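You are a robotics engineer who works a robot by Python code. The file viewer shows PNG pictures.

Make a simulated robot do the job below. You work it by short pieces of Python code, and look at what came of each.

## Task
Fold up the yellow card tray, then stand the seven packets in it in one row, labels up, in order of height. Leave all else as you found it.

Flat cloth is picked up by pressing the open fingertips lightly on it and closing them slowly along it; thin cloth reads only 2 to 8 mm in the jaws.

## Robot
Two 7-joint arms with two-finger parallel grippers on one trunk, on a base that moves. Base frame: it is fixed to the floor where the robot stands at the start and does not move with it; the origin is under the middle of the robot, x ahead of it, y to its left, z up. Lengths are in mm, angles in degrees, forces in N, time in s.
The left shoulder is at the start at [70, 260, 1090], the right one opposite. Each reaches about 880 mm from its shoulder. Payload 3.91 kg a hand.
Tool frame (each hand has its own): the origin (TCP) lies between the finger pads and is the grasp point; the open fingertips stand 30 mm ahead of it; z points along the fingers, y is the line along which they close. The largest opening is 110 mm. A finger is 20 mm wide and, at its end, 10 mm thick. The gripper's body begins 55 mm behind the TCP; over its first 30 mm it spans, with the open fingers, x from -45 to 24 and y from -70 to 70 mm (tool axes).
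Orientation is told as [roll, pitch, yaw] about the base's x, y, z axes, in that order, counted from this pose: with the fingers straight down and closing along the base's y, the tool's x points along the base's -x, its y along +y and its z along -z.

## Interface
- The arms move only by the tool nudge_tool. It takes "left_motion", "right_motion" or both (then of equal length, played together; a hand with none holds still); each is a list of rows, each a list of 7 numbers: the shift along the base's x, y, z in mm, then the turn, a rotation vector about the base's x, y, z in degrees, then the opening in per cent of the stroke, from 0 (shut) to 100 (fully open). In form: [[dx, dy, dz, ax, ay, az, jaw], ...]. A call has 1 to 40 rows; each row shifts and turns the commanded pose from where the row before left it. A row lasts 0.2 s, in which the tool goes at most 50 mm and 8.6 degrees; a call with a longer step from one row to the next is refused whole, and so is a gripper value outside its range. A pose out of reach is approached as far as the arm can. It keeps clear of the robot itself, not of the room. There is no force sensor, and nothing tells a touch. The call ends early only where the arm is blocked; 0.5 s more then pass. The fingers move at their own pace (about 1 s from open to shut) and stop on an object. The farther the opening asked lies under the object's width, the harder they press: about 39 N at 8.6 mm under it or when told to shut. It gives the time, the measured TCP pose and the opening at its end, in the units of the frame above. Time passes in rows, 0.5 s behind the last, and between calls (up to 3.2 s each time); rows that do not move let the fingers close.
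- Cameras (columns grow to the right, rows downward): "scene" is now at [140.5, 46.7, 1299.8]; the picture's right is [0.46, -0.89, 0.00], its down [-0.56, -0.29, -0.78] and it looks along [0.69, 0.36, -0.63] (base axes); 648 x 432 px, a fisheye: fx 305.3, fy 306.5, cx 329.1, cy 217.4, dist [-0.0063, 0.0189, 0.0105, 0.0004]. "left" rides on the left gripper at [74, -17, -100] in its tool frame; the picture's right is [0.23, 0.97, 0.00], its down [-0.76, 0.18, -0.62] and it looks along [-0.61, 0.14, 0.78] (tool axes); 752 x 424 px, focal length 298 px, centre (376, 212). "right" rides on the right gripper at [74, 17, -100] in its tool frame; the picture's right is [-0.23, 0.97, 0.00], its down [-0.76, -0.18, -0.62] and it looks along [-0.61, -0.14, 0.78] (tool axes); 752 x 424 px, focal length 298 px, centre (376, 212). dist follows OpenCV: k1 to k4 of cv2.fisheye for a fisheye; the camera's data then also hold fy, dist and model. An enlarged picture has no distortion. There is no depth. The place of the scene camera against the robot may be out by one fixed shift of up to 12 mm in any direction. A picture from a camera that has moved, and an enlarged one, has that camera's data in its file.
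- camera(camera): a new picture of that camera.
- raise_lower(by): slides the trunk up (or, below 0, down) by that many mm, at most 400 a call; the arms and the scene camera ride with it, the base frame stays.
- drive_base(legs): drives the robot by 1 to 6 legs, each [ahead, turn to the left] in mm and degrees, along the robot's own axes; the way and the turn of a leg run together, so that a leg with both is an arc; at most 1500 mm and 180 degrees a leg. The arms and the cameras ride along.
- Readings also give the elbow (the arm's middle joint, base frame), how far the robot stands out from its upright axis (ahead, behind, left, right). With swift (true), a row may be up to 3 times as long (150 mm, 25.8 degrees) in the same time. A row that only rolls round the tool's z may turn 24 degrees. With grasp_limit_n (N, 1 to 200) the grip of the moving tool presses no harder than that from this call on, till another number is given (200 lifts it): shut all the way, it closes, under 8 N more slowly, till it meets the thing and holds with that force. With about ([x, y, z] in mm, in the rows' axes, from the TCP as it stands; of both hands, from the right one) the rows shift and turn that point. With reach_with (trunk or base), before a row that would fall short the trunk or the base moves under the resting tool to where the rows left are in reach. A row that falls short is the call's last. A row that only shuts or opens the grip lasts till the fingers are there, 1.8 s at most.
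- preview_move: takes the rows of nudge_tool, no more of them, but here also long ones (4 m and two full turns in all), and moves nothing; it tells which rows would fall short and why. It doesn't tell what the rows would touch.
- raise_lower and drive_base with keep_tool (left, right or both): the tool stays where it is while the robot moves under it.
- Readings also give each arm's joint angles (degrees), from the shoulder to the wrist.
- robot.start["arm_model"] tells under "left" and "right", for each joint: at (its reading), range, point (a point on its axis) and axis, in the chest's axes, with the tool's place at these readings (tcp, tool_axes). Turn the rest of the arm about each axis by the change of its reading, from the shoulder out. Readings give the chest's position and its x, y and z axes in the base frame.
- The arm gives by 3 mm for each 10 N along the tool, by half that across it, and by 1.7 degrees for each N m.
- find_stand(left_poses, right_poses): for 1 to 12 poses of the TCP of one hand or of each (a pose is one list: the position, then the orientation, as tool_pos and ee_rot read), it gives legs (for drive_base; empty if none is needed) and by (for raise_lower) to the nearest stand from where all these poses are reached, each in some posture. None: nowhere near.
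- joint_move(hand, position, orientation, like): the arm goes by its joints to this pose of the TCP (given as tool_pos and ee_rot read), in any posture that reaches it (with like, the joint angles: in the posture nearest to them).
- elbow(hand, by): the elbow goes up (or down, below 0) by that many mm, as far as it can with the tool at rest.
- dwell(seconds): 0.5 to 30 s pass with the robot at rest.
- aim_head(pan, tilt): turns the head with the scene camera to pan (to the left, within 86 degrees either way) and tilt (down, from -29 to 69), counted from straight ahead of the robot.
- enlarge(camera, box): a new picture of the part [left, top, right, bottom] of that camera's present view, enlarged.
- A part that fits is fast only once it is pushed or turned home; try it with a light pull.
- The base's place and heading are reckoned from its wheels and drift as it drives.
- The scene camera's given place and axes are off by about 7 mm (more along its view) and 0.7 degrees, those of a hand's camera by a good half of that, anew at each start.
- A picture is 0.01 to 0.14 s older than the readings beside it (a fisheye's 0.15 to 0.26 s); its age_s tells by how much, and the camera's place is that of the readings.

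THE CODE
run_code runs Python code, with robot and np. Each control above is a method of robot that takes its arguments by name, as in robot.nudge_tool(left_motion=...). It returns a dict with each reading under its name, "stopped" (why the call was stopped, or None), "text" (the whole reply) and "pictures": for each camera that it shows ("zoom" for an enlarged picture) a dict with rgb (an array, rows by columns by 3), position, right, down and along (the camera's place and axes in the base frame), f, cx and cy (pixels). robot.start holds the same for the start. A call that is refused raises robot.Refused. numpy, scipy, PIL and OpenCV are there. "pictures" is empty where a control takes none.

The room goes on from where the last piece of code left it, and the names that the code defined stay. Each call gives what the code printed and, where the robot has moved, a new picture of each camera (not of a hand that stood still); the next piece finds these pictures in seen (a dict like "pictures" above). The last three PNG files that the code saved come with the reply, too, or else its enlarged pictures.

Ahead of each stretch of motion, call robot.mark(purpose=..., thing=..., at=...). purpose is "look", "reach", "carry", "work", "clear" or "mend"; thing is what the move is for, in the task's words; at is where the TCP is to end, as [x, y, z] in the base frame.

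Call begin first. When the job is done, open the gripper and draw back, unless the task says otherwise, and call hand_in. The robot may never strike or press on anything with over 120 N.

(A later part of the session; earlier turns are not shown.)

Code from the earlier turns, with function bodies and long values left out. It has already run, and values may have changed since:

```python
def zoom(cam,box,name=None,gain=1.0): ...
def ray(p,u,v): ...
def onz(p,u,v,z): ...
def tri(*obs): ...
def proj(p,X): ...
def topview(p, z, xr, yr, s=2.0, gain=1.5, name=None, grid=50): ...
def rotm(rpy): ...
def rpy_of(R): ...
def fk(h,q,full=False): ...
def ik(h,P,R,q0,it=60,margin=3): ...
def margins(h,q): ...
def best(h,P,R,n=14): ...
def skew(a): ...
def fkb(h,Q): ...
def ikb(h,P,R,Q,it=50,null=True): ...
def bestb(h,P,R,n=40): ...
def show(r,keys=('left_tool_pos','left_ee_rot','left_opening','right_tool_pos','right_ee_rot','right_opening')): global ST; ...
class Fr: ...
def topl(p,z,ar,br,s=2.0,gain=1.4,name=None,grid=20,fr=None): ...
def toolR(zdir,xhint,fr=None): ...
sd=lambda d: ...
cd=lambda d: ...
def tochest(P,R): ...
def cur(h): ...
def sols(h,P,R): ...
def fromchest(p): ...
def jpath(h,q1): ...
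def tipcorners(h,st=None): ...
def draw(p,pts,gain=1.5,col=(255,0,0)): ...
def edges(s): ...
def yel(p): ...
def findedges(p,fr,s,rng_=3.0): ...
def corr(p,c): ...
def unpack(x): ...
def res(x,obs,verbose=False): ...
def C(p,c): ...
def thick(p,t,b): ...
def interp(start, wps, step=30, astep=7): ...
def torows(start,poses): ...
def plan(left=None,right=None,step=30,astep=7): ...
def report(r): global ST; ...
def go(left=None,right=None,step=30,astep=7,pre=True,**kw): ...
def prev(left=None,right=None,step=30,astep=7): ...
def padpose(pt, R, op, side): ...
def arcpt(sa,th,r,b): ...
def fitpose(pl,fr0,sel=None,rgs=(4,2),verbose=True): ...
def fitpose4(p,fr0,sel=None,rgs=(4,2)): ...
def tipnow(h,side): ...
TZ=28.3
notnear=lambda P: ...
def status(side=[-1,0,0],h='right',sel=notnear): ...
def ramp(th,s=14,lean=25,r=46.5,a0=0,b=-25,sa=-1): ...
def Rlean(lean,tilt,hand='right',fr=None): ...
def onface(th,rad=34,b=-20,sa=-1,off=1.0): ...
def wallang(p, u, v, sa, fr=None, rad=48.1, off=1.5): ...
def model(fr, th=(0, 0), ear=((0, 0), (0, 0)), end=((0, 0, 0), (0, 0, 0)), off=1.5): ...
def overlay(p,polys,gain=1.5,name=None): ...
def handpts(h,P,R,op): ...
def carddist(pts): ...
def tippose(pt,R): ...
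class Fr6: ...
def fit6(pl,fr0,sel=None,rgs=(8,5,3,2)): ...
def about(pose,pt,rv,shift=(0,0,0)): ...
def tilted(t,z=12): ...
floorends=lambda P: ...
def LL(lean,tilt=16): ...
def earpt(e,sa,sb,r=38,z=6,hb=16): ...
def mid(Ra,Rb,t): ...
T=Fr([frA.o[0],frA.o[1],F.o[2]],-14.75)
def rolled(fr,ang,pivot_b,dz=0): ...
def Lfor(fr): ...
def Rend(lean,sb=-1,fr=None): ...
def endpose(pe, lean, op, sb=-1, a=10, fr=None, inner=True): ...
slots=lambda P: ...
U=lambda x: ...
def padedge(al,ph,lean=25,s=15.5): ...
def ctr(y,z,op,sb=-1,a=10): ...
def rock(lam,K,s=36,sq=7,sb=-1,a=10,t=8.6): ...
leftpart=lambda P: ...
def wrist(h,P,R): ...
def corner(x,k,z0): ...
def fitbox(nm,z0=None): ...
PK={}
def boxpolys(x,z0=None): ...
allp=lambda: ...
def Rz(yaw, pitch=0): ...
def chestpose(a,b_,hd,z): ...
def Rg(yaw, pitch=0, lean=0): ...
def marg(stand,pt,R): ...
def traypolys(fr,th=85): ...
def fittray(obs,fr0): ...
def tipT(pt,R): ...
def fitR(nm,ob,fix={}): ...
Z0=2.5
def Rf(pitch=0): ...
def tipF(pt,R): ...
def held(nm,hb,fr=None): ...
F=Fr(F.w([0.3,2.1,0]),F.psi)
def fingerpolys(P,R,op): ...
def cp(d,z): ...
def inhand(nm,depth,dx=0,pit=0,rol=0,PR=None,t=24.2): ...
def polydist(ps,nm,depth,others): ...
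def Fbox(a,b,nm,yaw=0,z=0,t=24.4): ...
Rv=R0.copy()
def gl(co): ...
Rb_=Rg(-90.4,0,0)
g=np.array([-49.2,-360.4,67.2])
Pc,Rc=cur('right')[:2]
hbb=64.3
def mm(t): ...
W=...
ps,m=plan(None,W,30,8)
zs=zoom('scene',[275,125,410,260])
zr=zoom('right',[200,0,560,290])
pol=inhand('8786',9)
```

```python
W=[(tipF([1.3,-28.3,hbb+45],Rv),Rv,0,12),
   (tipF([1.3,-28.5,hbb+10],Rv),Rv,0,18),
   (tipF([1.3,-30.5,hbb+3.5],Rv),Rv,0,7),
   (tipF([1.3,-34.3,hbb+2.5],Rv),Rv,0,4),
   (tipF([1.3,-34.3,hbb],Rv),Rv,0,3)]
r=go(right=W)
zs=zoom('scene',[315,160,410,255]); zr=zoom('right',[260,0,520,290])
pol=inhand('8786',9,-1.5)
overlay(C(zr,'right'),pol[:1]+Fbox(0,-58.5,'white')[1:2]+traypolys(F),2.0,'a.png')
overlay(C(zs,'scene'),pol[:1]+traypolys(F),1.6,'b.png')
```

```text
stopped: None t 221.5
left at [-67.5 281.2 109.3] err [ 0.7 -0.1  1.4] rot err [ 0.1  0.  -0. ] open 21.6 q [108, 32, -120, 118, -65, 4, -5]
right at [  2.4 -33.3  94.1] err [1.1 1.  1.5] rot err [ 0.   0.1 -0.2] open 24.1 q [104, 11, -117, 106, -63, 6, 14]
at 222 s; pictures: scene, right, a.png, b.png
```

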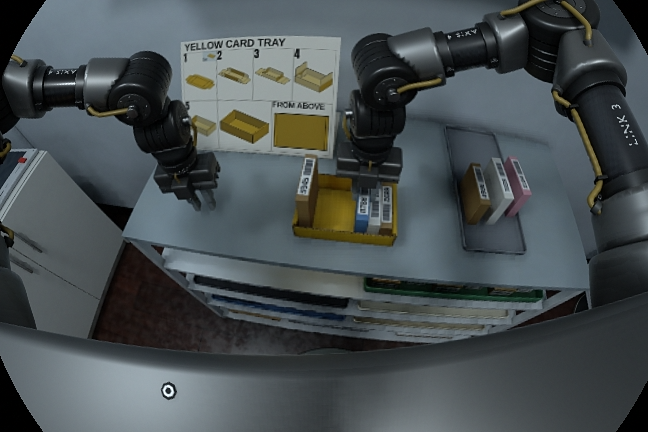

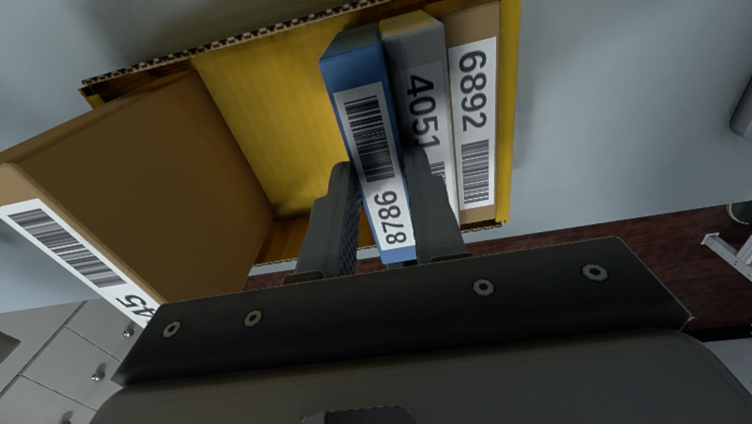

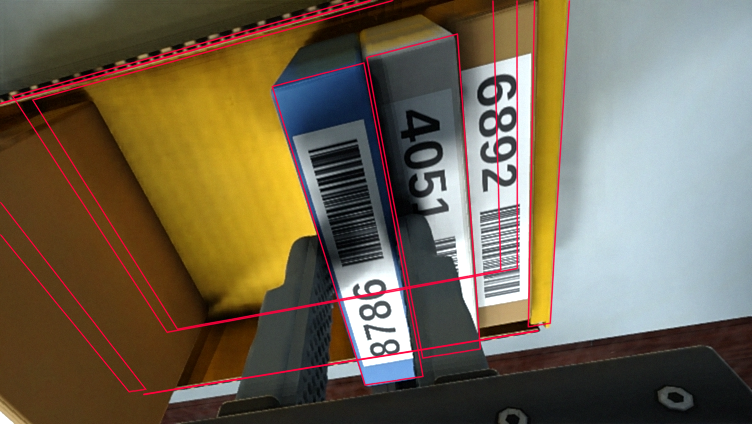

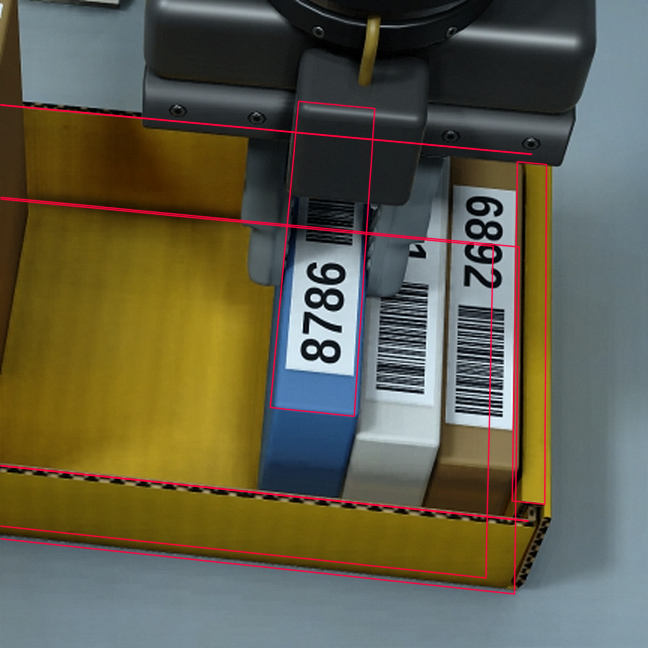

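```python
robot.mark(purpose='clear',thing='blue packet 8786',at=list(map(float,tipF([1.3,-34,hbb+28],Rv))))
r=go(right=[(tipF([1.3,-34.1,hbb+1.8],Rv),Rv,0,4),(None,None,32),(tipF([1.3,-34.1,hbb+28],Rv),Rv,32,16)])
x=PK['4998']; R4=Rg(x[2],0,0)
robot.mark(purpose='reach',thing='brown packet 4998',at=list(map(float,tipT([x[0],x[1],Z0+x[5]-8],R4))))
Wn=[(tipT([2,-80,116],Rv),Rv,32),
    (tipT([46,-255,124],R4),R4,32,36),
    (tipT([x[0],x[1]+1.5,116],R4),R4,32,20)]
r=go(right=Wn,step=34,astep=8)
Pc,Rc=cur('right')[:2]
zr=zoom('right',[260,0,520,290]); zs=zoom('scene',[450,135,550,235]); zt=zoom('scene',[275,135,410,260])
pol=boxpolys(PK['4998'])+boxpolys(PK['7839'])+fingerpolys(Pc,Rc,32)
overlay(C(zr,'right'),pol,1.8,'a.png')
overlay(C(zs,'scene'),pol,1.6,'b.png')
overlay(C(zt,'scene'),traypolys(F)+Fbox(0,-58.5,'white')[1:2]+Fbox(1,-33.6,'8786')[1:2],1.5,'c.png')
```

```text
stopped: None t 223.0
left at [-67.  281.2 109.2] err [ 1.1 -0.1  1.3] rot err [ 0.1  0.  -0. ] open 21.6 q [108, 32, -120, 118, -65, 4, -5]
right at [  2.7 -33.9 121. ] err [1.4 0.2 0.4] rot err [-0.1  0.  -0.1] open 31.8 q [107, 11, -116, 108, -64, 9, 15]
stopped: None t 225.6
left at [-67.2 281.3 109.1] err [ 0.9 -0.1  1.2] rot err [ 0.1  0.  -0. ] open 21.6 q [108, 32, -120, 118, -65, 4, -5]
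right at [  62.1 -293.7  144.6] err [-1.2 -1.   0.3] rot err [0.3 0.  0.2] open 31.8 q [116, 46, -127, 110, -67, 11, -22]
at 226 s; pictures: scene, right, a.png, b.png, c.png
```

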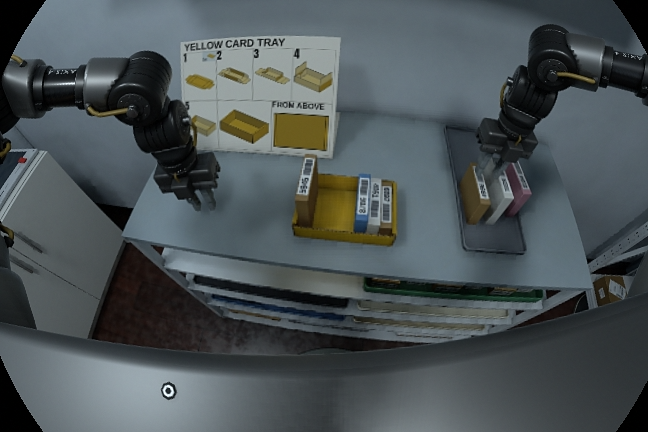

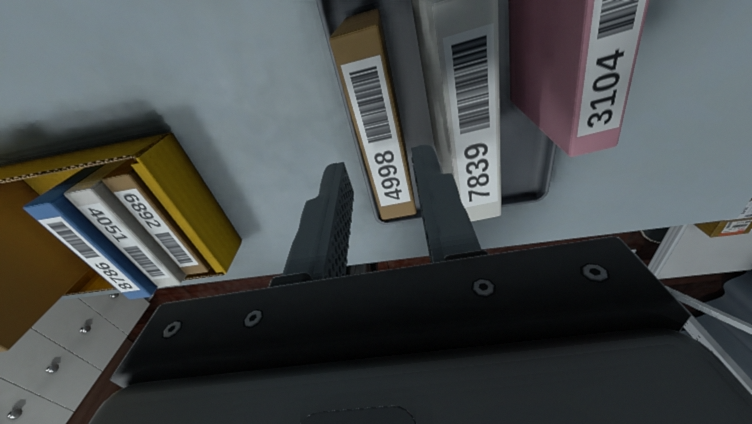

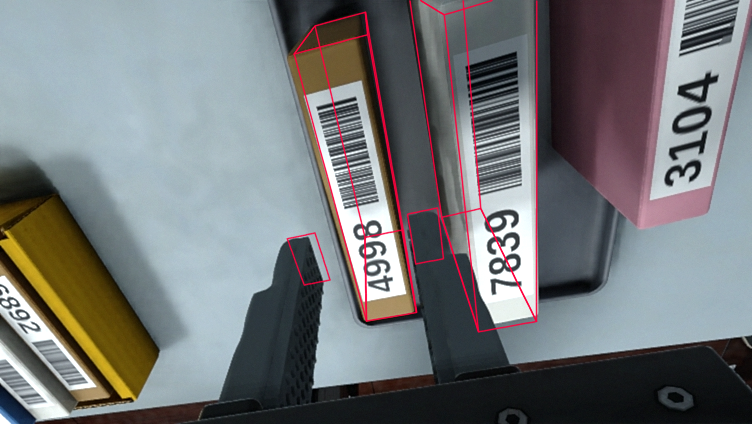

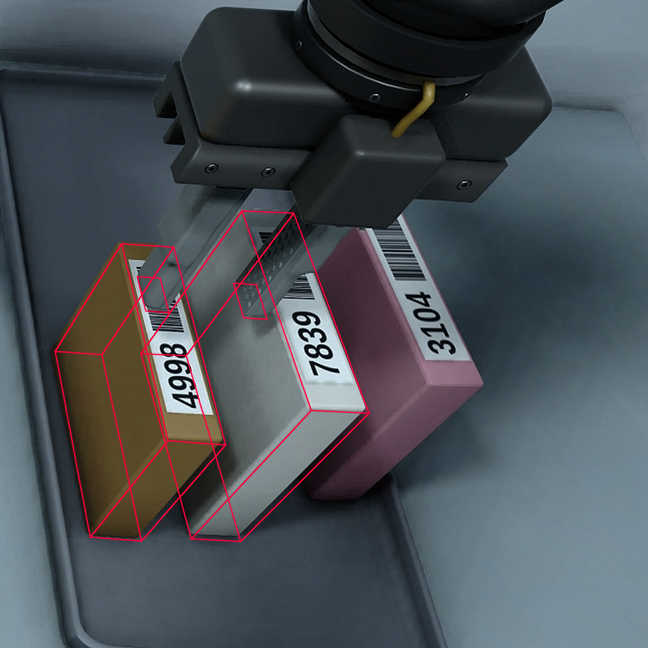

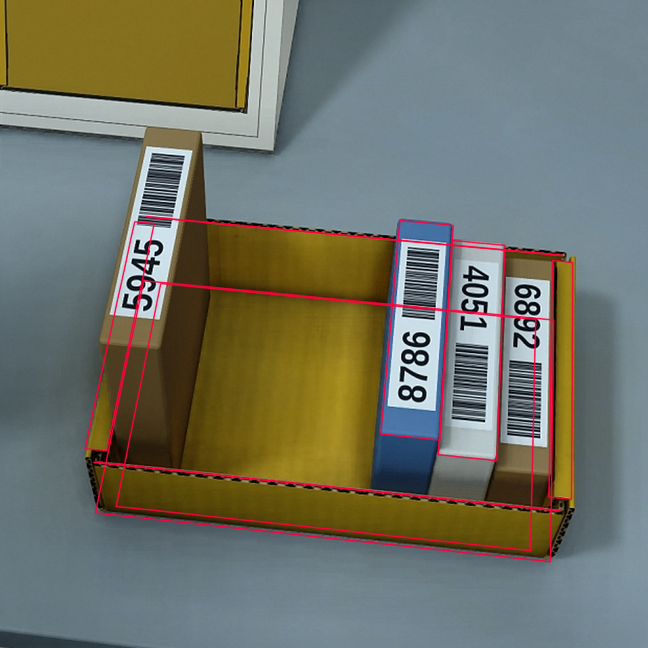

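```python
g=np.array([53.3,-289.3,78.3])
r=go(right=[(tipT(g+[0,0.3,12],R4),R4,32,13),(tipT(g,R4),R4,32,6),(None,None,0)],grasp_limit_n=25)
Pc,Rc=cur('right')[:2]; print(T.l(Pc+TZ*Rc[:,2]))
zr=zoom('right',[270,10,500,280]); zs=zoom('scene',[450,150,540,235])
pol=inhand('4998',8)+fingerpolys(Pc,Rc,24)
overlay(C(zr,'right'),pol,1.8,'a.png')
overlay(C(zs,'scene'),pol+boxpolys(PK['7839']),1.6,'b.png')
```

```text
stopped: None t 227.9
left at [-67.2 281.1 109.1] err [ 0.9 -0.3  1.2] rot err [ 0.1  0.  -0. ] open 21.6 q [108, 32, -120, 118, -65, 4, -5]
right at [  63.5 -292.2  105. ] err [-0.   0.4 -1.6] rot err [0.3 0.  0.2] open 24.3 q [110, 46, -126, 108, -66, 7, -23]
[  53.25 -288.72   76.74]
at 228 s; pictures: scene, right, a.png, b.png
```

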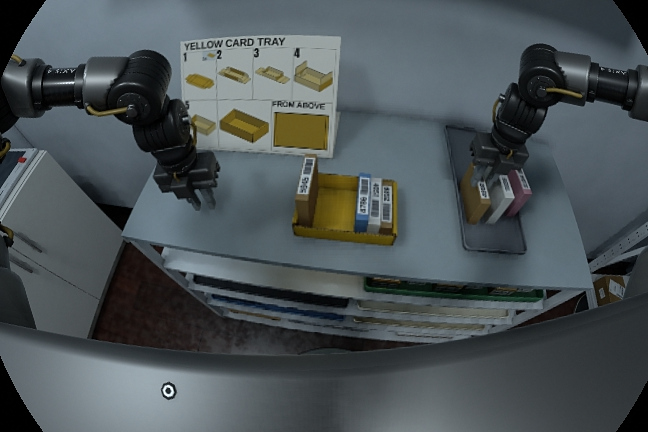

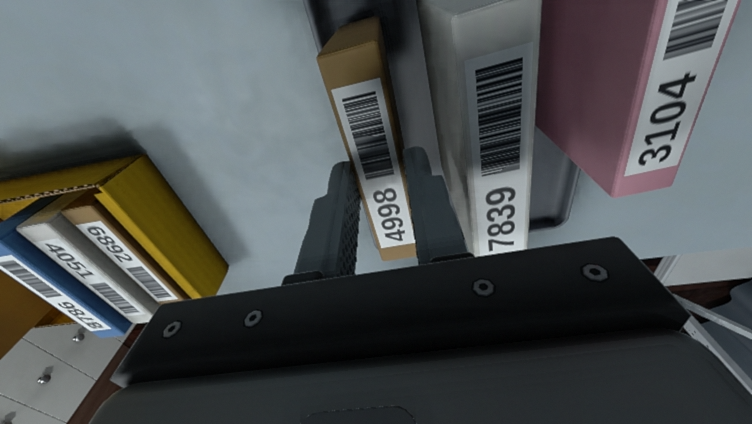

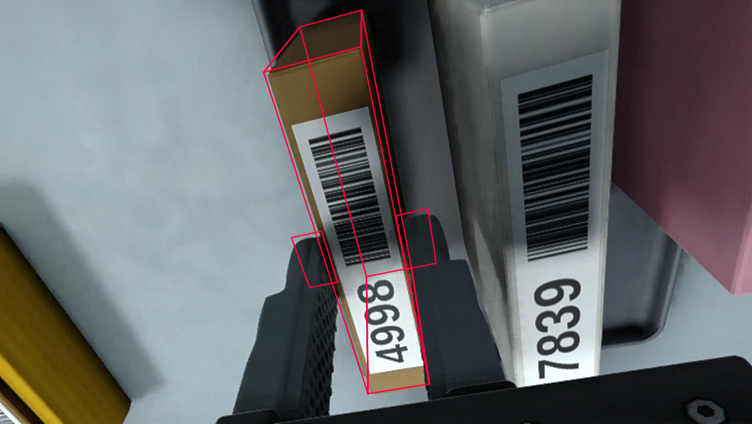

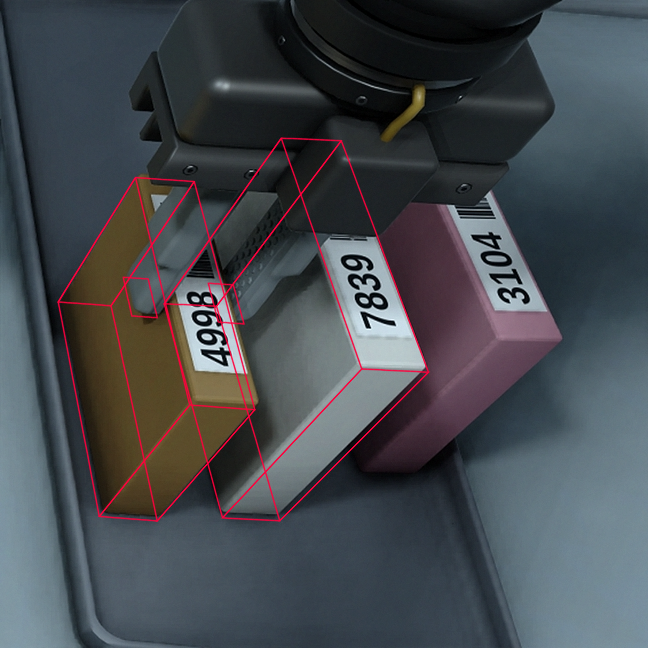

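```python
hb4=74.3
W=[(tipT([53,-286,102],R4),R4,0,14),
   (tipT([42,-225,146],R4),R4,0,28),
   (tipT([18,-130,163],Rv),Rv,0,34),
   (tipF([2,-30,hb4+86],Rv),Rv,0,34),
   (tipF([0.7,-3.3,hb4+78],Rv),Rv,0,16)]
robot.mark(purpose='carry',thing='brown packet 4998',at=list(map(float,tipF([1,-9,hb4],Rv))))
r=go(right=W,step=30,astep=8)
zs=zoom('scene',[275,125,410,260]); zr=zoom('right',[200,0,560,290])
pol=inhand('4998',9)
overlay(C(zr,'right'),pol+Fbox(1,-33.5,'8786')[1:2]+traypolys(F),1.8,'a.png')
overlay(C(zs,'scene'),pol+Fbox(1,-33.5,'8786')[1:2],1.6,'b.png')
```

```text
stopped: None t 231.4
left at [-67.2 281.  109.2] err [ 0.9 -0.4  1.3] rot err [ 0.1  0.  -0. ] open 21.6 q [108, 32, -120, 118, -65, 4, -5]
right at [  1.6  -2.8 180.9] err [0.9 0.5 0.3] rot err [0.1 0.1 0.3] open 24.2 q [111, 8, -109, 104, -70, 17, 15]
at 231 s; pictures: scene, right, a.png, b.png
```

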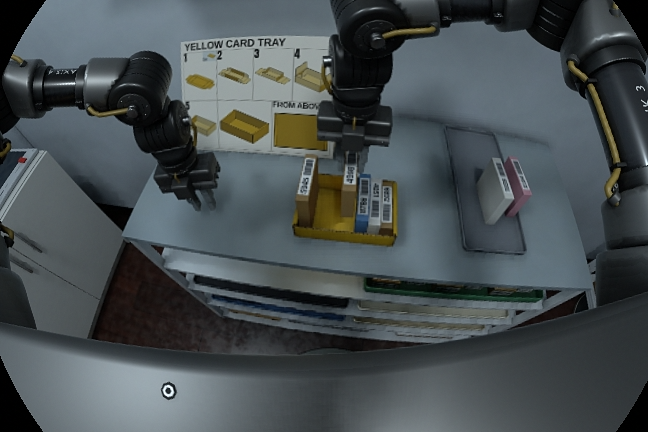

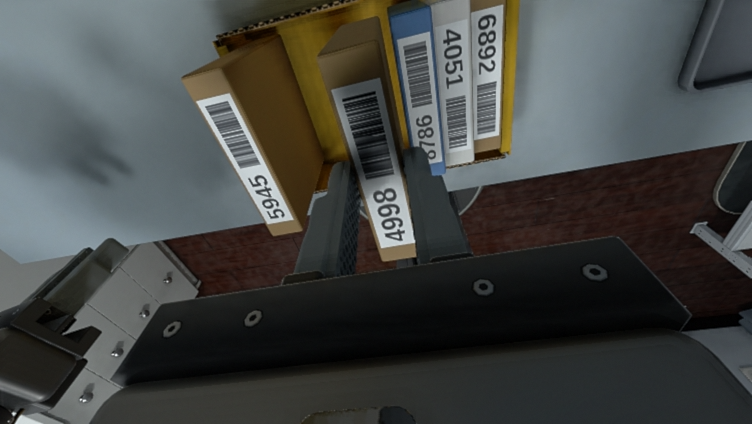

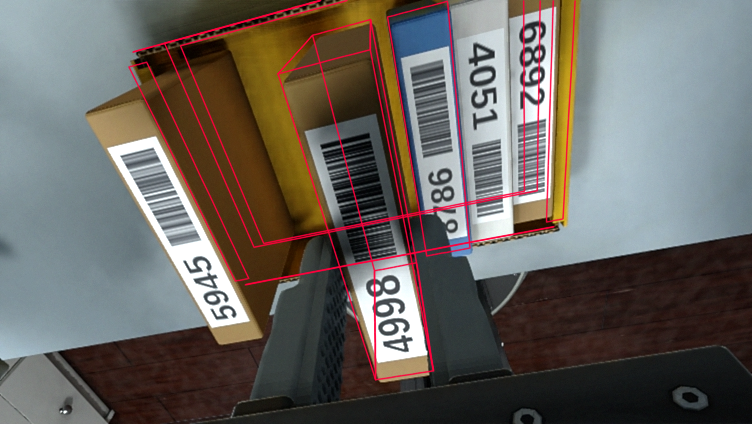

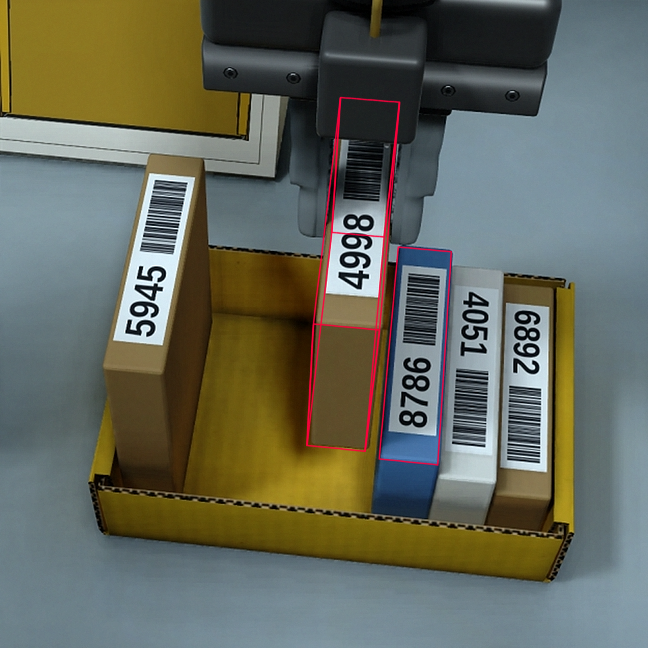

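```python
W=[(tipF([0.7,-3.6,hb4+44],Rv),Rv,0,14),
   (tipF([0.7,-3.8,hb4+10],Rv),Rv,0,18),
   (tipF([0.7,-5.8,hb4+3.5],Rv),Rv,0,7),
   (tipF([0.7,-9.6,hb4+2.5],Rv),Rv,0,4),
   (tipF([0.7,-9.6,hb4],Rv),Rv,0,3)]
r=go(right=W)
zs=zoom('scene',[305,150,410,255]); zr=zoom('right',[260,0,560,290])
pol=inhand('4998',9,-1)
overlay(C(zr,'right'),pol[:1]+Fbox(1,-33.5,'8786')[1:2]+traypolys(F),2.0,'a.png')
overlay(C(zs,'scene'),pol[:1]+traypolys(F),1.6,'b.png')
```

```text
stopped: None t 233.3
left at [-67.6 281.5 109.2] err [0.5 0.1 1.3] rot err [ 0.1  0.  -0. ] open 21.6 q [108, 32, -120, 118, -65, 4, -5]
right at [  2.   -8.3 104.6] err [1.3 1.3 2. ] rot err [0.2 0.  0.2] open 24.2 q [103, 8, -113, 103, -66, 8, 14]
at 233 s; pictures: scene, right, a.png, b.png
```

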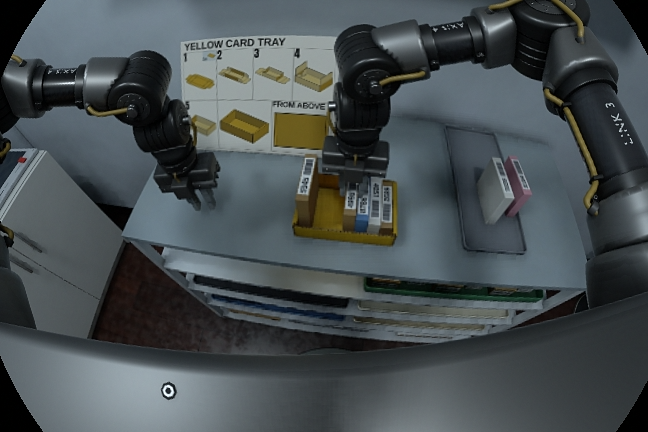

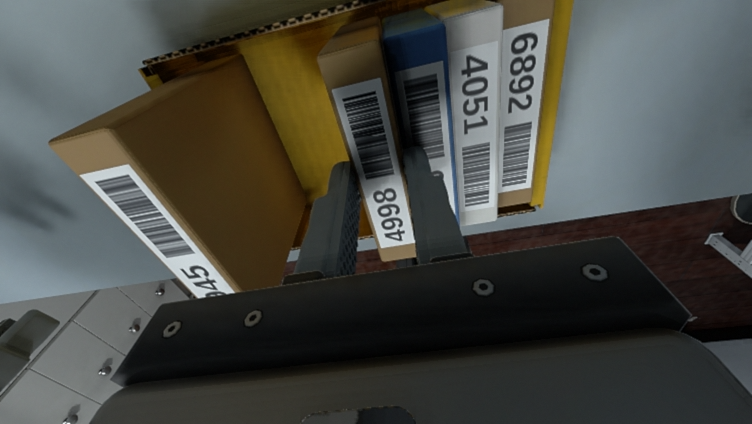

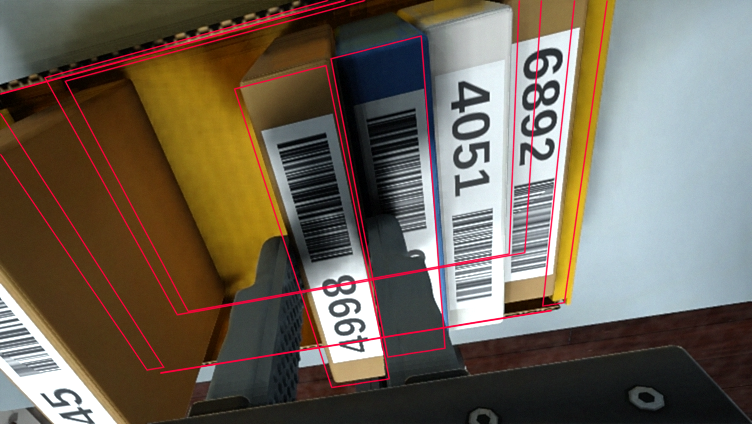

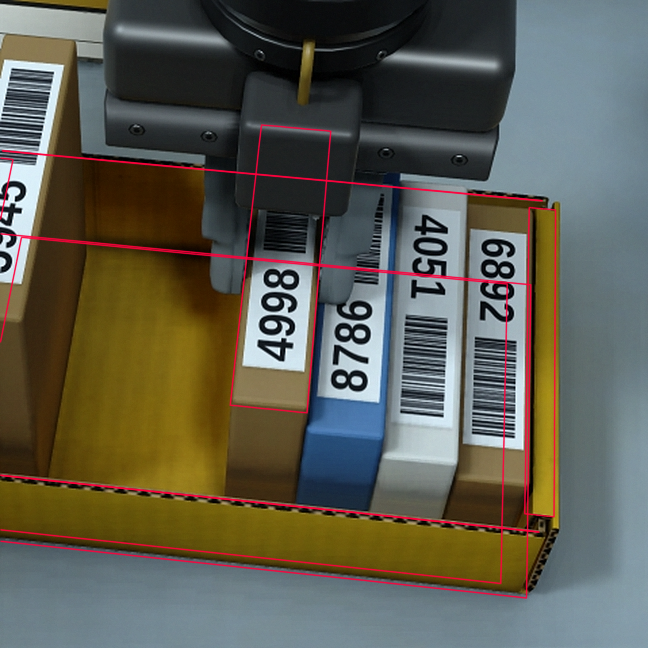

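```python
x=PK['3104']; R3=Rg(x[2],0,0)
Wn=[(tipT([3,-50,124],Rv),Rv,32),
    (tipT([72,-330,134],R3),R3,42,38),
    (tipT([x[0],x[1],126],R3),R3,42,26)]
prev(None,[(tipF([0.7,-9.2,hb4+28],Rv),Rv,32,16)]+Wn,34,8)
for pt in ([87,-400,210],[130,-395,180],[135,-345,212],[110,-340,210]):
    print(pt,sols('right',tipT(pt,R3),R3)[:2])
robot.mark(purpose='clear',thing='brown packet 4998',at=list(map(float,tipF([0.7,-9,hb4+28],Rv))))
r=go(right=[(tipF([0.7,-9.2,hb4+2.2],Rv),Rv,0,4),(None,None,32),(tipF([0.7,-9.2,hb4+28],Rv),Rv,32,16)])
robot.mark(purpose='reach',thing='pink packet 3104',at=list(map(float,tipT([x[0],x[1],Z0+x[5]-8],R3))))
r=go(right=Wn,step=34,astep=8)
Pc,Rc=cur('right')[:2]
zr=zoom('right',[260,0,520,290]); zs=zoom('scene',[465,125,565,230]); zt=zoom('scene',[275,135,410,260])
pol=boxpolys(PK['3104'])+boxpolys(PK['7839'])+fingerpolys(Pc,Rc,42)
overlay(C(zr,'right'),pol,1.8,'a.png')
overlay(C(zs,'scene'),pol,1.6,'b.png')
overlay(C(zt,'scene'),traypolys(F)+Fbox(1,-8.8,'4998')[1:2]+Fbox(1,-33.6,'8786')[1:2],1.5,'c.png')
```

```text
15 rows
every row is in reach
[87, -400, 210] [(22, [127, -1, 125, 98, 52, 32, -1]), (12, [-41, 135, 27, 97, -62, 29, -44])]
[130, -395, 180] [(23, [119, 0, 124, 86, 58, 31, 9]), (10, [122, 47, -133, 83, -74, 24, -53])]
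[135, -345, 212] [(19, [124, -4, 128, 88, 56, 35, 13]), (11, [125, 40, -134, 84, -73, 28, -47])]
[110, -340, 210] [(16, [126, -7, 128, 95, 54, 33, 9]), (11, [127, 43, -134, 92, -73, 26, -42])]
stopped: None t 234.8
left at [-67.6 281.3 109.4] err [ 0.5 -0.1  1.5] rot err [ 0.1  0.  -0. ] open 21.6 q [108, 32, -120, 118, -65, 4, -5]
right at [  0.4  -9.7 130.9] err [-0.3 -0.5  0.3] rot err [ 0.2 -0.1  0.2] open 32.2 q [107, 8, -113, 105, -66, 11, 15]
stopped: None t 237.9
left at [-67.3 281.3 109.1] err [ 0.8 -0.1  1.2] rot err [ 0.1  0.  -0. ] open 21.6 q [108, 32, -120, 118, -65, 4, -5]
right at [  95.9 -402.9  153.2] err [-0.2  0.2 -1.1] rot err [0.3 0.1 0.1] open 42.2 q [119, 54, -131, 96, -71, 15, -47]
at 238 s; pictures: scene, right, a.png, b.png, c.png
```

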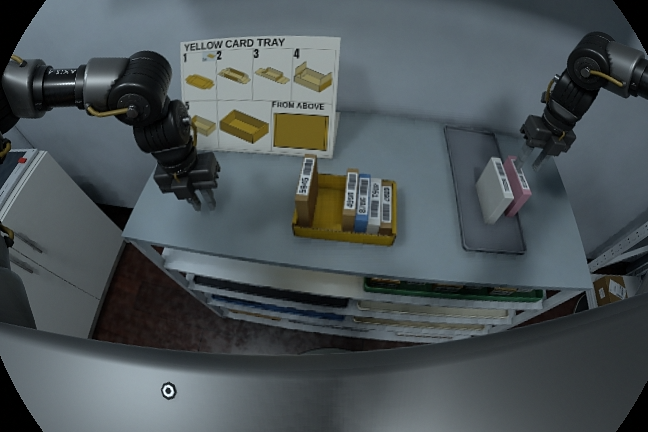

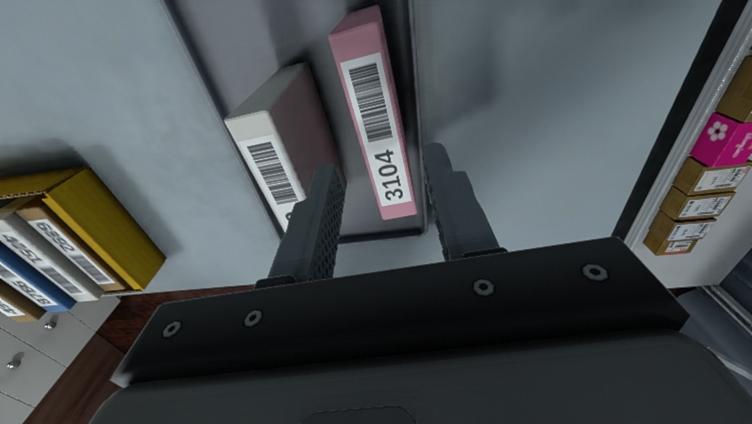

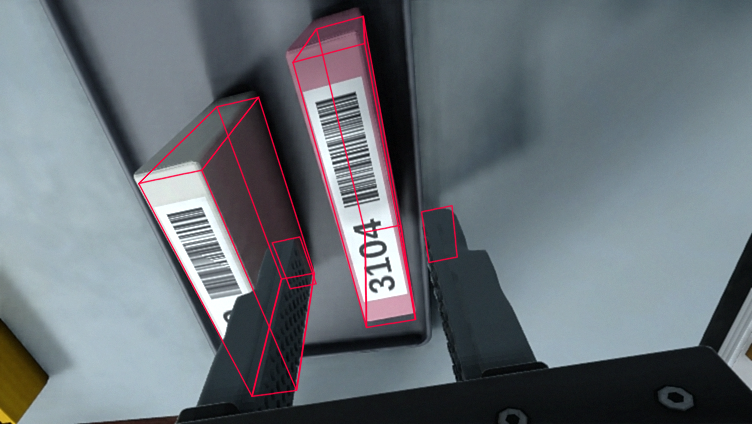

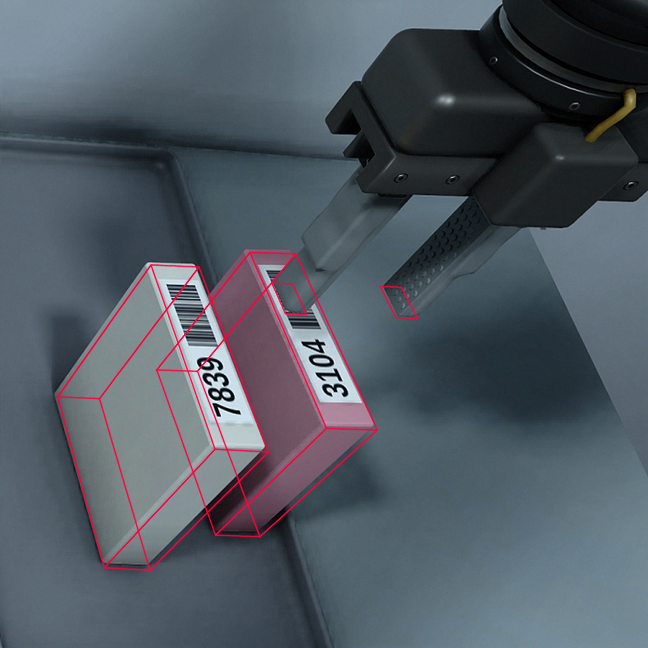

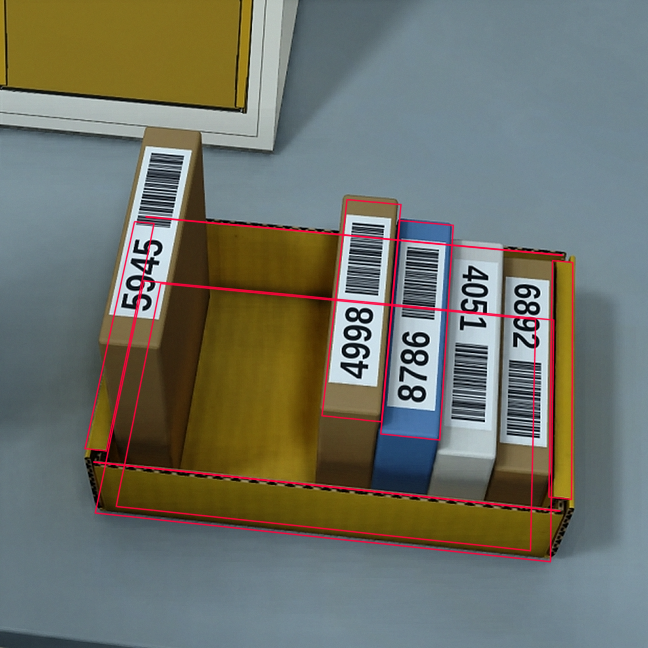

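```python
g=np.array([88.3,-398.9,91.0])
r=go(right=[(tipT(g+[0,0,10],R3),R3,42,14),(tipT(g,R3),R3,42,6),(None,None,0)],grasp_limit_n=25)
Pc,Rc=cur('right')[:2]; print(T.l(Pc+TZ*Rc[:,2]))
zr=zoom('right',[270,0,500,280]); zs=zoom('scene',[470,140,560,230])
pol=inhand('3104',8)+fingerpolys(Pc,Rc,24)
overlay(C(zr,'right'),pol,1.8,'a.png')
overlay(C(zs,'scene'),pol,1.6,'b.png')
hb3=(T.l(Pc+TZ*Rc[:,2])[2]-Z0)+1.0
W=[(tipT([91,-399,116],R3),R3,0,14),
   (tipT([140,-393,165],R3),R3,0,26),
   (tipT([185,-360,190],R3),R3,0,28),
   (tipT([180,-290,196],R3),R3,0,30),
   (tipT([70,-100,194],Rv),Rv,0,36),
   (tipF([8,0,hb3+98],Rv),Rv,0,34),
   (tipF([0.7,22.5,hb3+90],Rv),Rv,0,16)]
ps,m=plan(None,W,30,8)
polydist(ps,'3104',8.5,['7839'])
prev(None,W,30,8)
```

```text
stopped: None t 240.4
left at [-67.3 280.9 109.2] err [ 0.8 -0.4  1.3] rot err [ 0.1  0.  -0. ] open 21.6 q [108, 32, -120, 118, -65, 4, -5]
right at [  97.5 -401.1  118. ] err [-0.2  1.4 -1.3] rot err [0.3 0.  0.2] open 24.3 q [113, 54, -129, 94, -69, 12, -47]
[  88.05 -397.34   89.74]
[  90. -399.  103.] low 16.0 dist [38.6] maxa 198.0
[  91. -399.  116.] low 29.0 dist [38.8] maxa 199.0
[ 107. -397.  132.] low 45.0 dist [38.2] maxa 215.0
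[ 124. -395.  149.] low 61.0 dist [37.6] maxa 232.0
[ 140. -393.  165.] low 78.0 dist [37.] maxa 248.0
[ 155. -382.  173.] low 86.0 dist [27.4] maxa 263.0
[ 170. -371.  182.] low 94.0 dist [17.7] maxa 278.0
[ 185. -360.  190.] low 103.0 dist [12.3] maxa 293.0
[ 183. -337.  192.] low 105.0 dist [9.4] maxa 291.0
[ 182. -313.  194.] low 107.0 dist [9.7] maxa 290.0
[ 180. -290.  196.] low 109.0 dist [17.4] maxa 288.0
[ 164. -263.  196.] low 108.0 dist [43.2] maxa 272.0
[ 149. -236.  195.] low 108.0 dist [71.9] maxa 256.0
[ 133. -209.  195.] low 108.0 dist [100.3] maxa 241.0
[ 117. -181.  195.] low 107.0 dist [128.3] maxa 225.0
[ 101. -154.  195.] low 107.0 dist [156.] maxa 209.0
[  86. -127.  194.] low 107.0 dist [183.3] maxa 193.0
[  70. -100.  194.] low 107.0 dist [210.3] maxa 177.0
[ 51. -74. 192.] low 105.0 dist [236.2] maxa 159.0
[ 33. -49. 190.] low 103.0 dist [262.9] maxa 140.0
[ 14. -23. 188.] low 101.0 dist [289.8] maxa 121.0
[ -4.   3. 186.] low 99.0 dist [316.7] maxa 103.0
[ -8.  14. 182.] low 95.0 dist [328.2] maxa 99.0
[-12.  25. 178.] low 91.0 dist [339.6] maxa 95.0
24 rows
every row is in reach
at 240 s; pictures: scene, right, a.png, b.png
```

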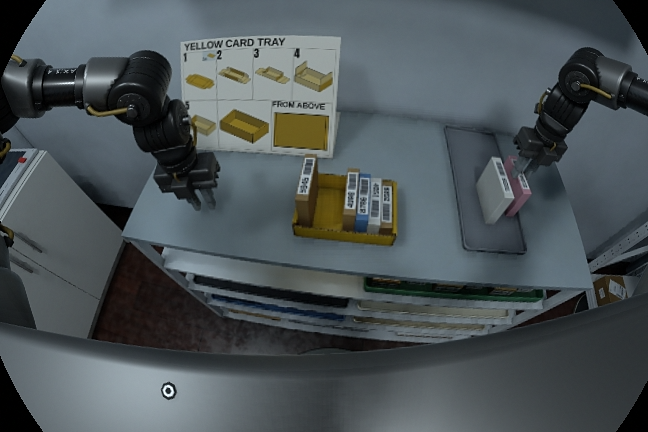

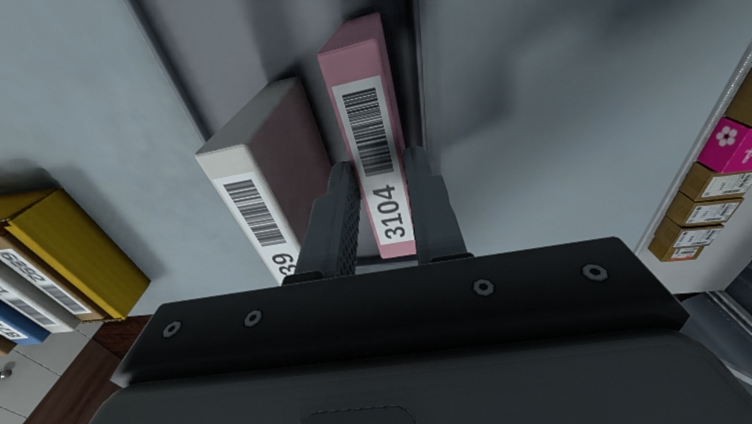

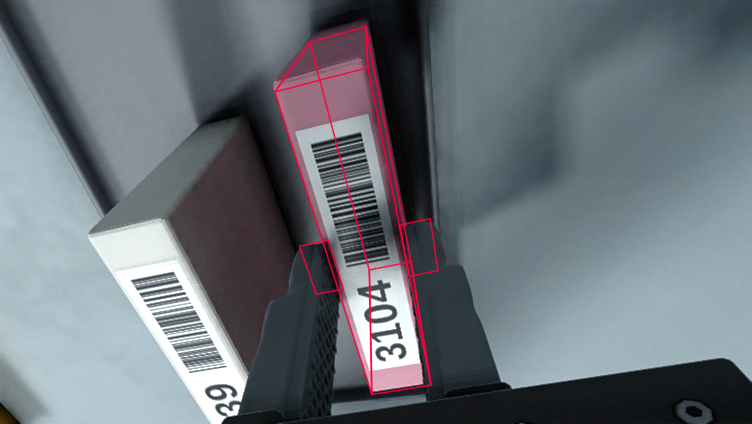

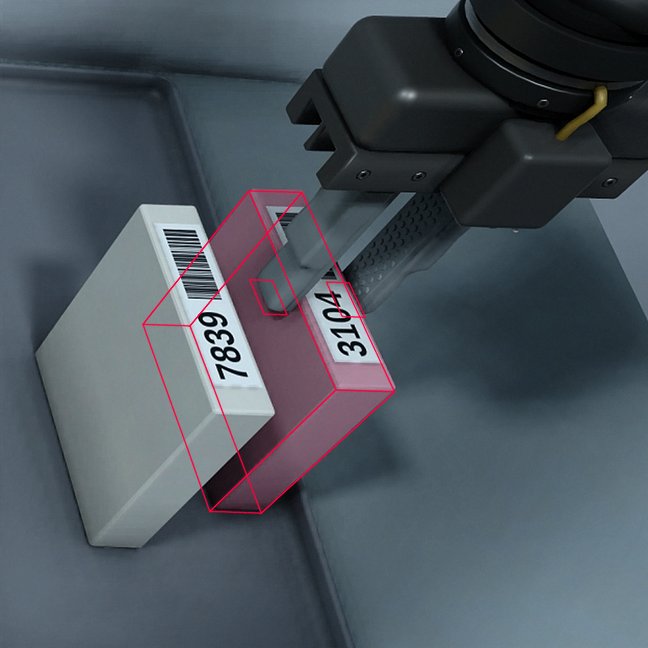

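```python
W=[(tipT([89,-399,112],R3),R3,0,14),
   (tipT([96,-399,192],R3),R3,0,28),
   (tipT([97,-380,214],R3),R3,0,24),
   (tipT([84,-300,216],R3),R3,0,28),
   (tipT([40,-130,204],Rv),Rv,0,36),
   (tipF([4,0,hb3+100],Rv),Rv,0,36),
   (tipF([0,22.5,hb3+91],Rv),Rv,0,16)]
ps,m=plan(None,W,30,8)
polydist(ps,'3104',8.5,['7839'])
pv=prev(None,W,30,8)
print(hb3)
if 'every row is in reach' in pv['text']:
    robot.mark(purpose='carry',thing='pink packet 3104',at=list(map(float,tipF([0,16.4,hb3],Rv))))
    r=go(right=W,step=30,astep=8)
    zs=zoom('scene',[275,115,410,255]); zr=zoom('right',[200,0,560,290])
    pol=inhand('3104',8.5,1)
    overlay(C(zr,'right'),pol+Fbox(2,-8,'4998')[1:2]+traypolys(F),1.8,'a.png')
    overlay(C(zs,'scene'),pol+Fbox(2,-8,'4998')[1:2],1.6,'b.png')
```

```text
[  89. -399.  101.] low 14.0 dist [38.6] maxa 197.0
[  89. -399.  112.] low 25.0 dist [38.7] maxa 197.0
[  91. -399.  139.] low 51.0 dist [38.8] maxa 199.0
[  94. -399.  165.] low 78.0 dist [39.] maxa 202.0
[  96. -399.  192.] low 105.0 dist [39.1] maxa 204.0
[  97. -390.  203.] low 116.0 dist [30.2] maxa 205.0
[  97. -380.  214.] low 127.0 dist [26.3] maxa 205.0
[  93. -353.  215.] low 127.0 dist [17.4] maxa 201.0
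[  88. -327.  215.] low 128.0 dist [18.] maxa 196.0
[  84. -300.  216.] low 129.0 dist [21.6] maxa 192.0
[  75. -266.  214.] low 126.0 dist [49.] maxa 183.0
[  66. -232.  211.] low 124.0 dist [81.7] maxa 174.0
[  58. -198.  209.] low 121.0 dist [114.7] maxa 165.0
[  49. -164.  206.] low 119.0 dist [147.8] maxa 156.0
[  40. -130.  204.] low 117.0 dist [181.2] maxa 147.0
[ 28. -97. 200.] low 113.0 dist [215.1] maxa 135.0
[ 16. -64. 196.] low 109.0 dist [249.] maxa 123.0
[  4. -30. 192.] low 105.0 dist [283.] maxa 111.0
[ -8.   3. 188.] low 101.0 dist [316.9] maxa 99.0
[-10.  14. 184.] low 96.0 dist [328.3] maxa 97.0
[-13.  25. 179.] low 92.0 dist [339.6] maxa 95.0
21 rows
every row is in reach
88.2354854572793
stopped: None t 245.3
left at [-67.1 281.1 109.1] err [ 1.  -0.3  1.2] rot err [ 0.1  0.  -0. ] open 21.6 q [108, 32, -120, 118, -65, 4, -5]
right at [  0.   22.4 207.5] err [ 0.  -0.1 -0. ] rot err [0.2 0.1 0.2] open 24.3 q [115, 4, -110, 101, -68, 22, 16]
at 245 s; pictures: scene, right, a.png, b.png
```

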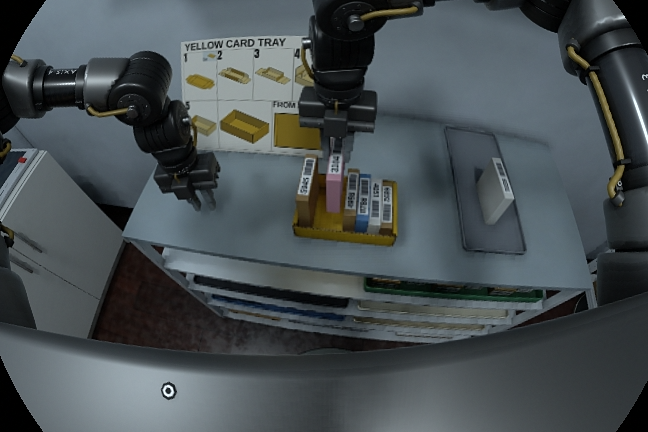

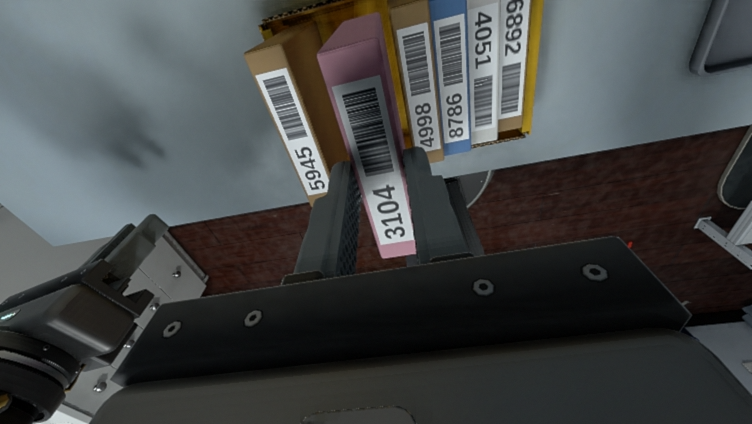

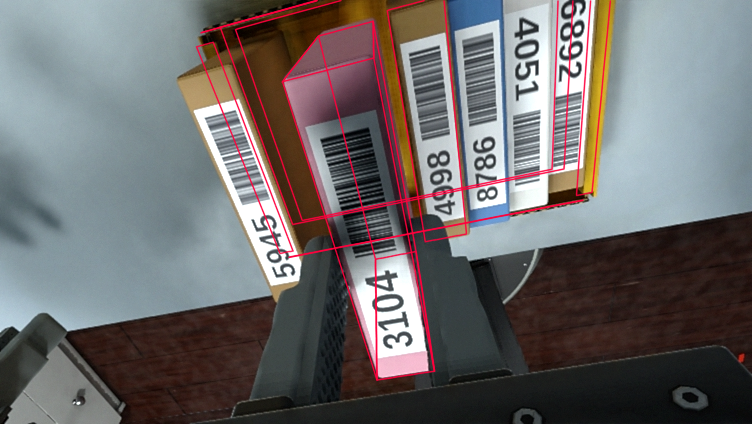

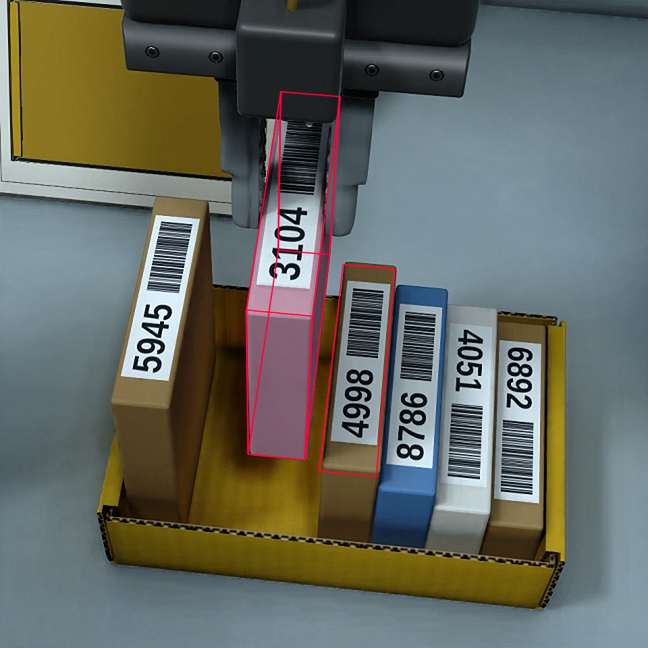

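```python
W=[(tipF([-0.3,22,hb3+50],Rv),Rv,0,14),
   (tipF([-0.3,21.5,hb3+10],Rv),Rv,0,20),
   (tipF([-0.3,19.3,hb3+3.5],Rv),Rv,0,7),
   (tipF([-0.3,15.2,hb3+2.5],Rv),Rv,0,4.5),
   (tipF([-0.3,15.2,hb3-0.3],Rv),Rv,0,3)]
r=go(right=W)
zs=zoom('scene',[285,135,410,260]); zr=zoom('right',[230,0,560,290])
pol=inhand('3104',8.5,1)
overlay(C(zr,'right'),pol[:1]+Fbox(2,-8,'4998')[1:2],2.0,'a.png')
overlay(C(zs,'scene'),pol[:1]+traypolys(F),1.6,'b.png')
```

```text
stopped: None t 247.3
left at [-67.5 281.5 109.2] err [0.6 0.1 1.3] rot err [ 0.1  0.  -0. ] open 21.6 q [108, 32, -120, 118, -65, 4, -5]
right at [ -0.1  16.9 118. ] err [0.2 1.7 1.8] rot err [0.5 0.2 0.2] open 24.3 q [106, 4, -114, 100, -64, 11, 15]
at 247 s; pictures: scene, right, a.png, b.png
```

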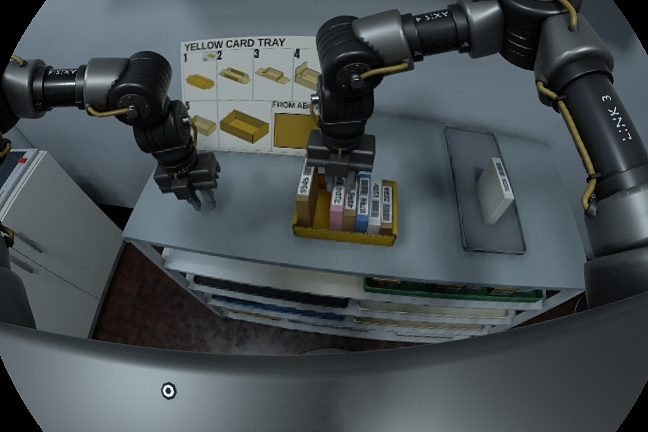

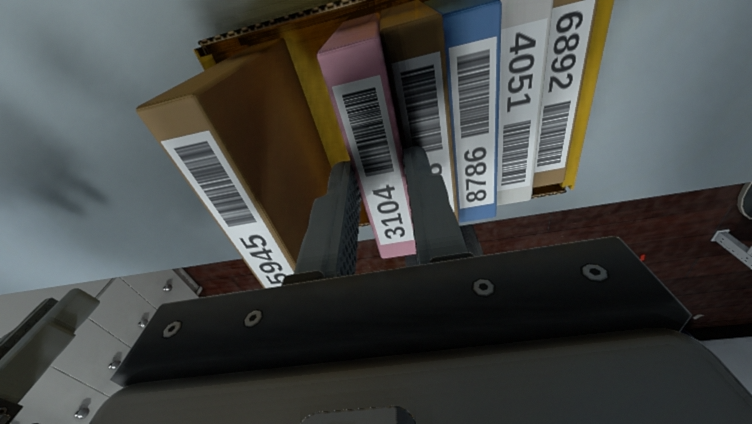

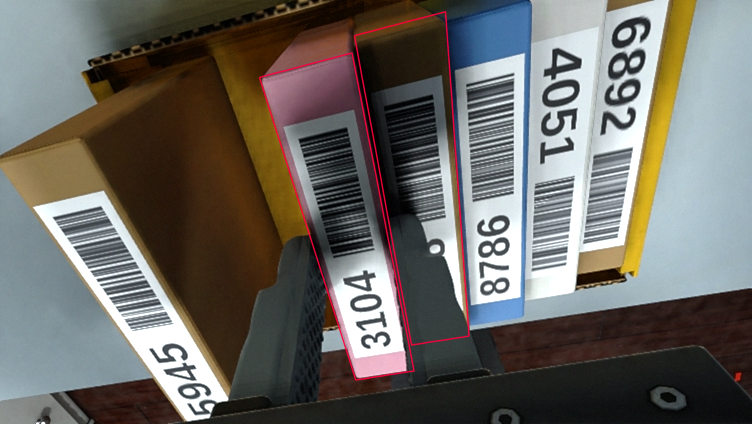

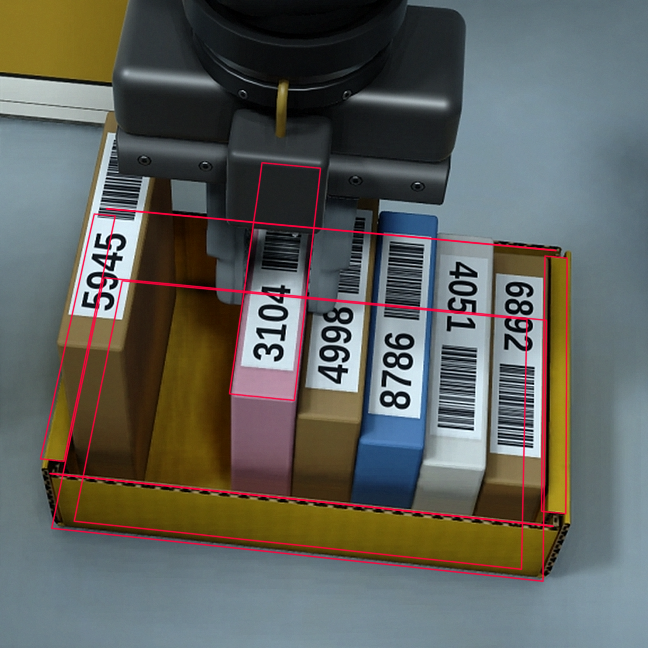

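```python
x=PK['7839']; R7=Rg(x[2],0,0)
robot.mark(purpose='clear',thing='pink packet 3104',at=list(map(float,tipF([-0.3,16,hb3+28],Rv))))
r=go(right=[(tipF([-0.3,16.2,hb3+1.8],Rv),Rv,0,4),(None,None,32),(tipF([-0.3,16.2,hb3+28],Rv),Rv,32,16)])
Wn=[(tipT([0,-30,130],Rv),Rv,32),
    (tipT([50,-280,142],R7),R7,42,38),
    (tipT([x[0]+1.5,x[1],137],R7),R7,42,24)]
robot.mark(purpose='reach',thing='grey packet 7839',at=list(map(float,tipT([x[0],x[1],Z0+x[5]-8],R7))))
r=go(right=Wn,step=34,astep=8)
Pc,Rc=cur('right')[:2]
zr=zoom('right',[260,0,520,290]); zs=zoom('scene',[455,125,555,230]); zt=zoom('scene',[275,135,410,260])
pol=boxpolys(PK['7839'])+fingerpolys(Pc,Rc,42)
overlay(C(zr,'right'),pol,1.8,'a.png')
overlay(C(zs,'scene'),pol,1.6,'b.png')
overlay(C(zt,'scene'),traypolys(F)+Fbox(1,16.9,'3104')+Fbox(0,81.5,'5945'),1.5,'c.png')
```

```text
stopped: None t 249.0
left at [-67.2 281.3 109. ] err [ 0.9 -0.1  1.1] rot err [ 0.1  0.  -0. ] open 21.6 q [108, 32, -120, 118, -64, 4, -5]
right at [ -0.3  16.9 145.3] err [-0.   0.7  0.8] rot err [0.  0.  0.1] open 32.0 q [109, 4, -113, 101, -65, 14, 16]
stopped: None t 251.9
left at [-67.2 281.1 109.2] err [ 0.9 -0.3  1.3] rot err [ 0.1  0.  -0. ] open 21.6 q [108, 32, -120, 118, -65, 4, -5]
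right at [  68.4 -343.2  165.2] err [-1.1 -2.  -0.1] rot err [ 0.  -0.1  0.3] open 41.9 q [121, 51, -130, 107, -70, 14, -32]
at 252 s; pictures: scene, right, a.png, b.png, c.png
```

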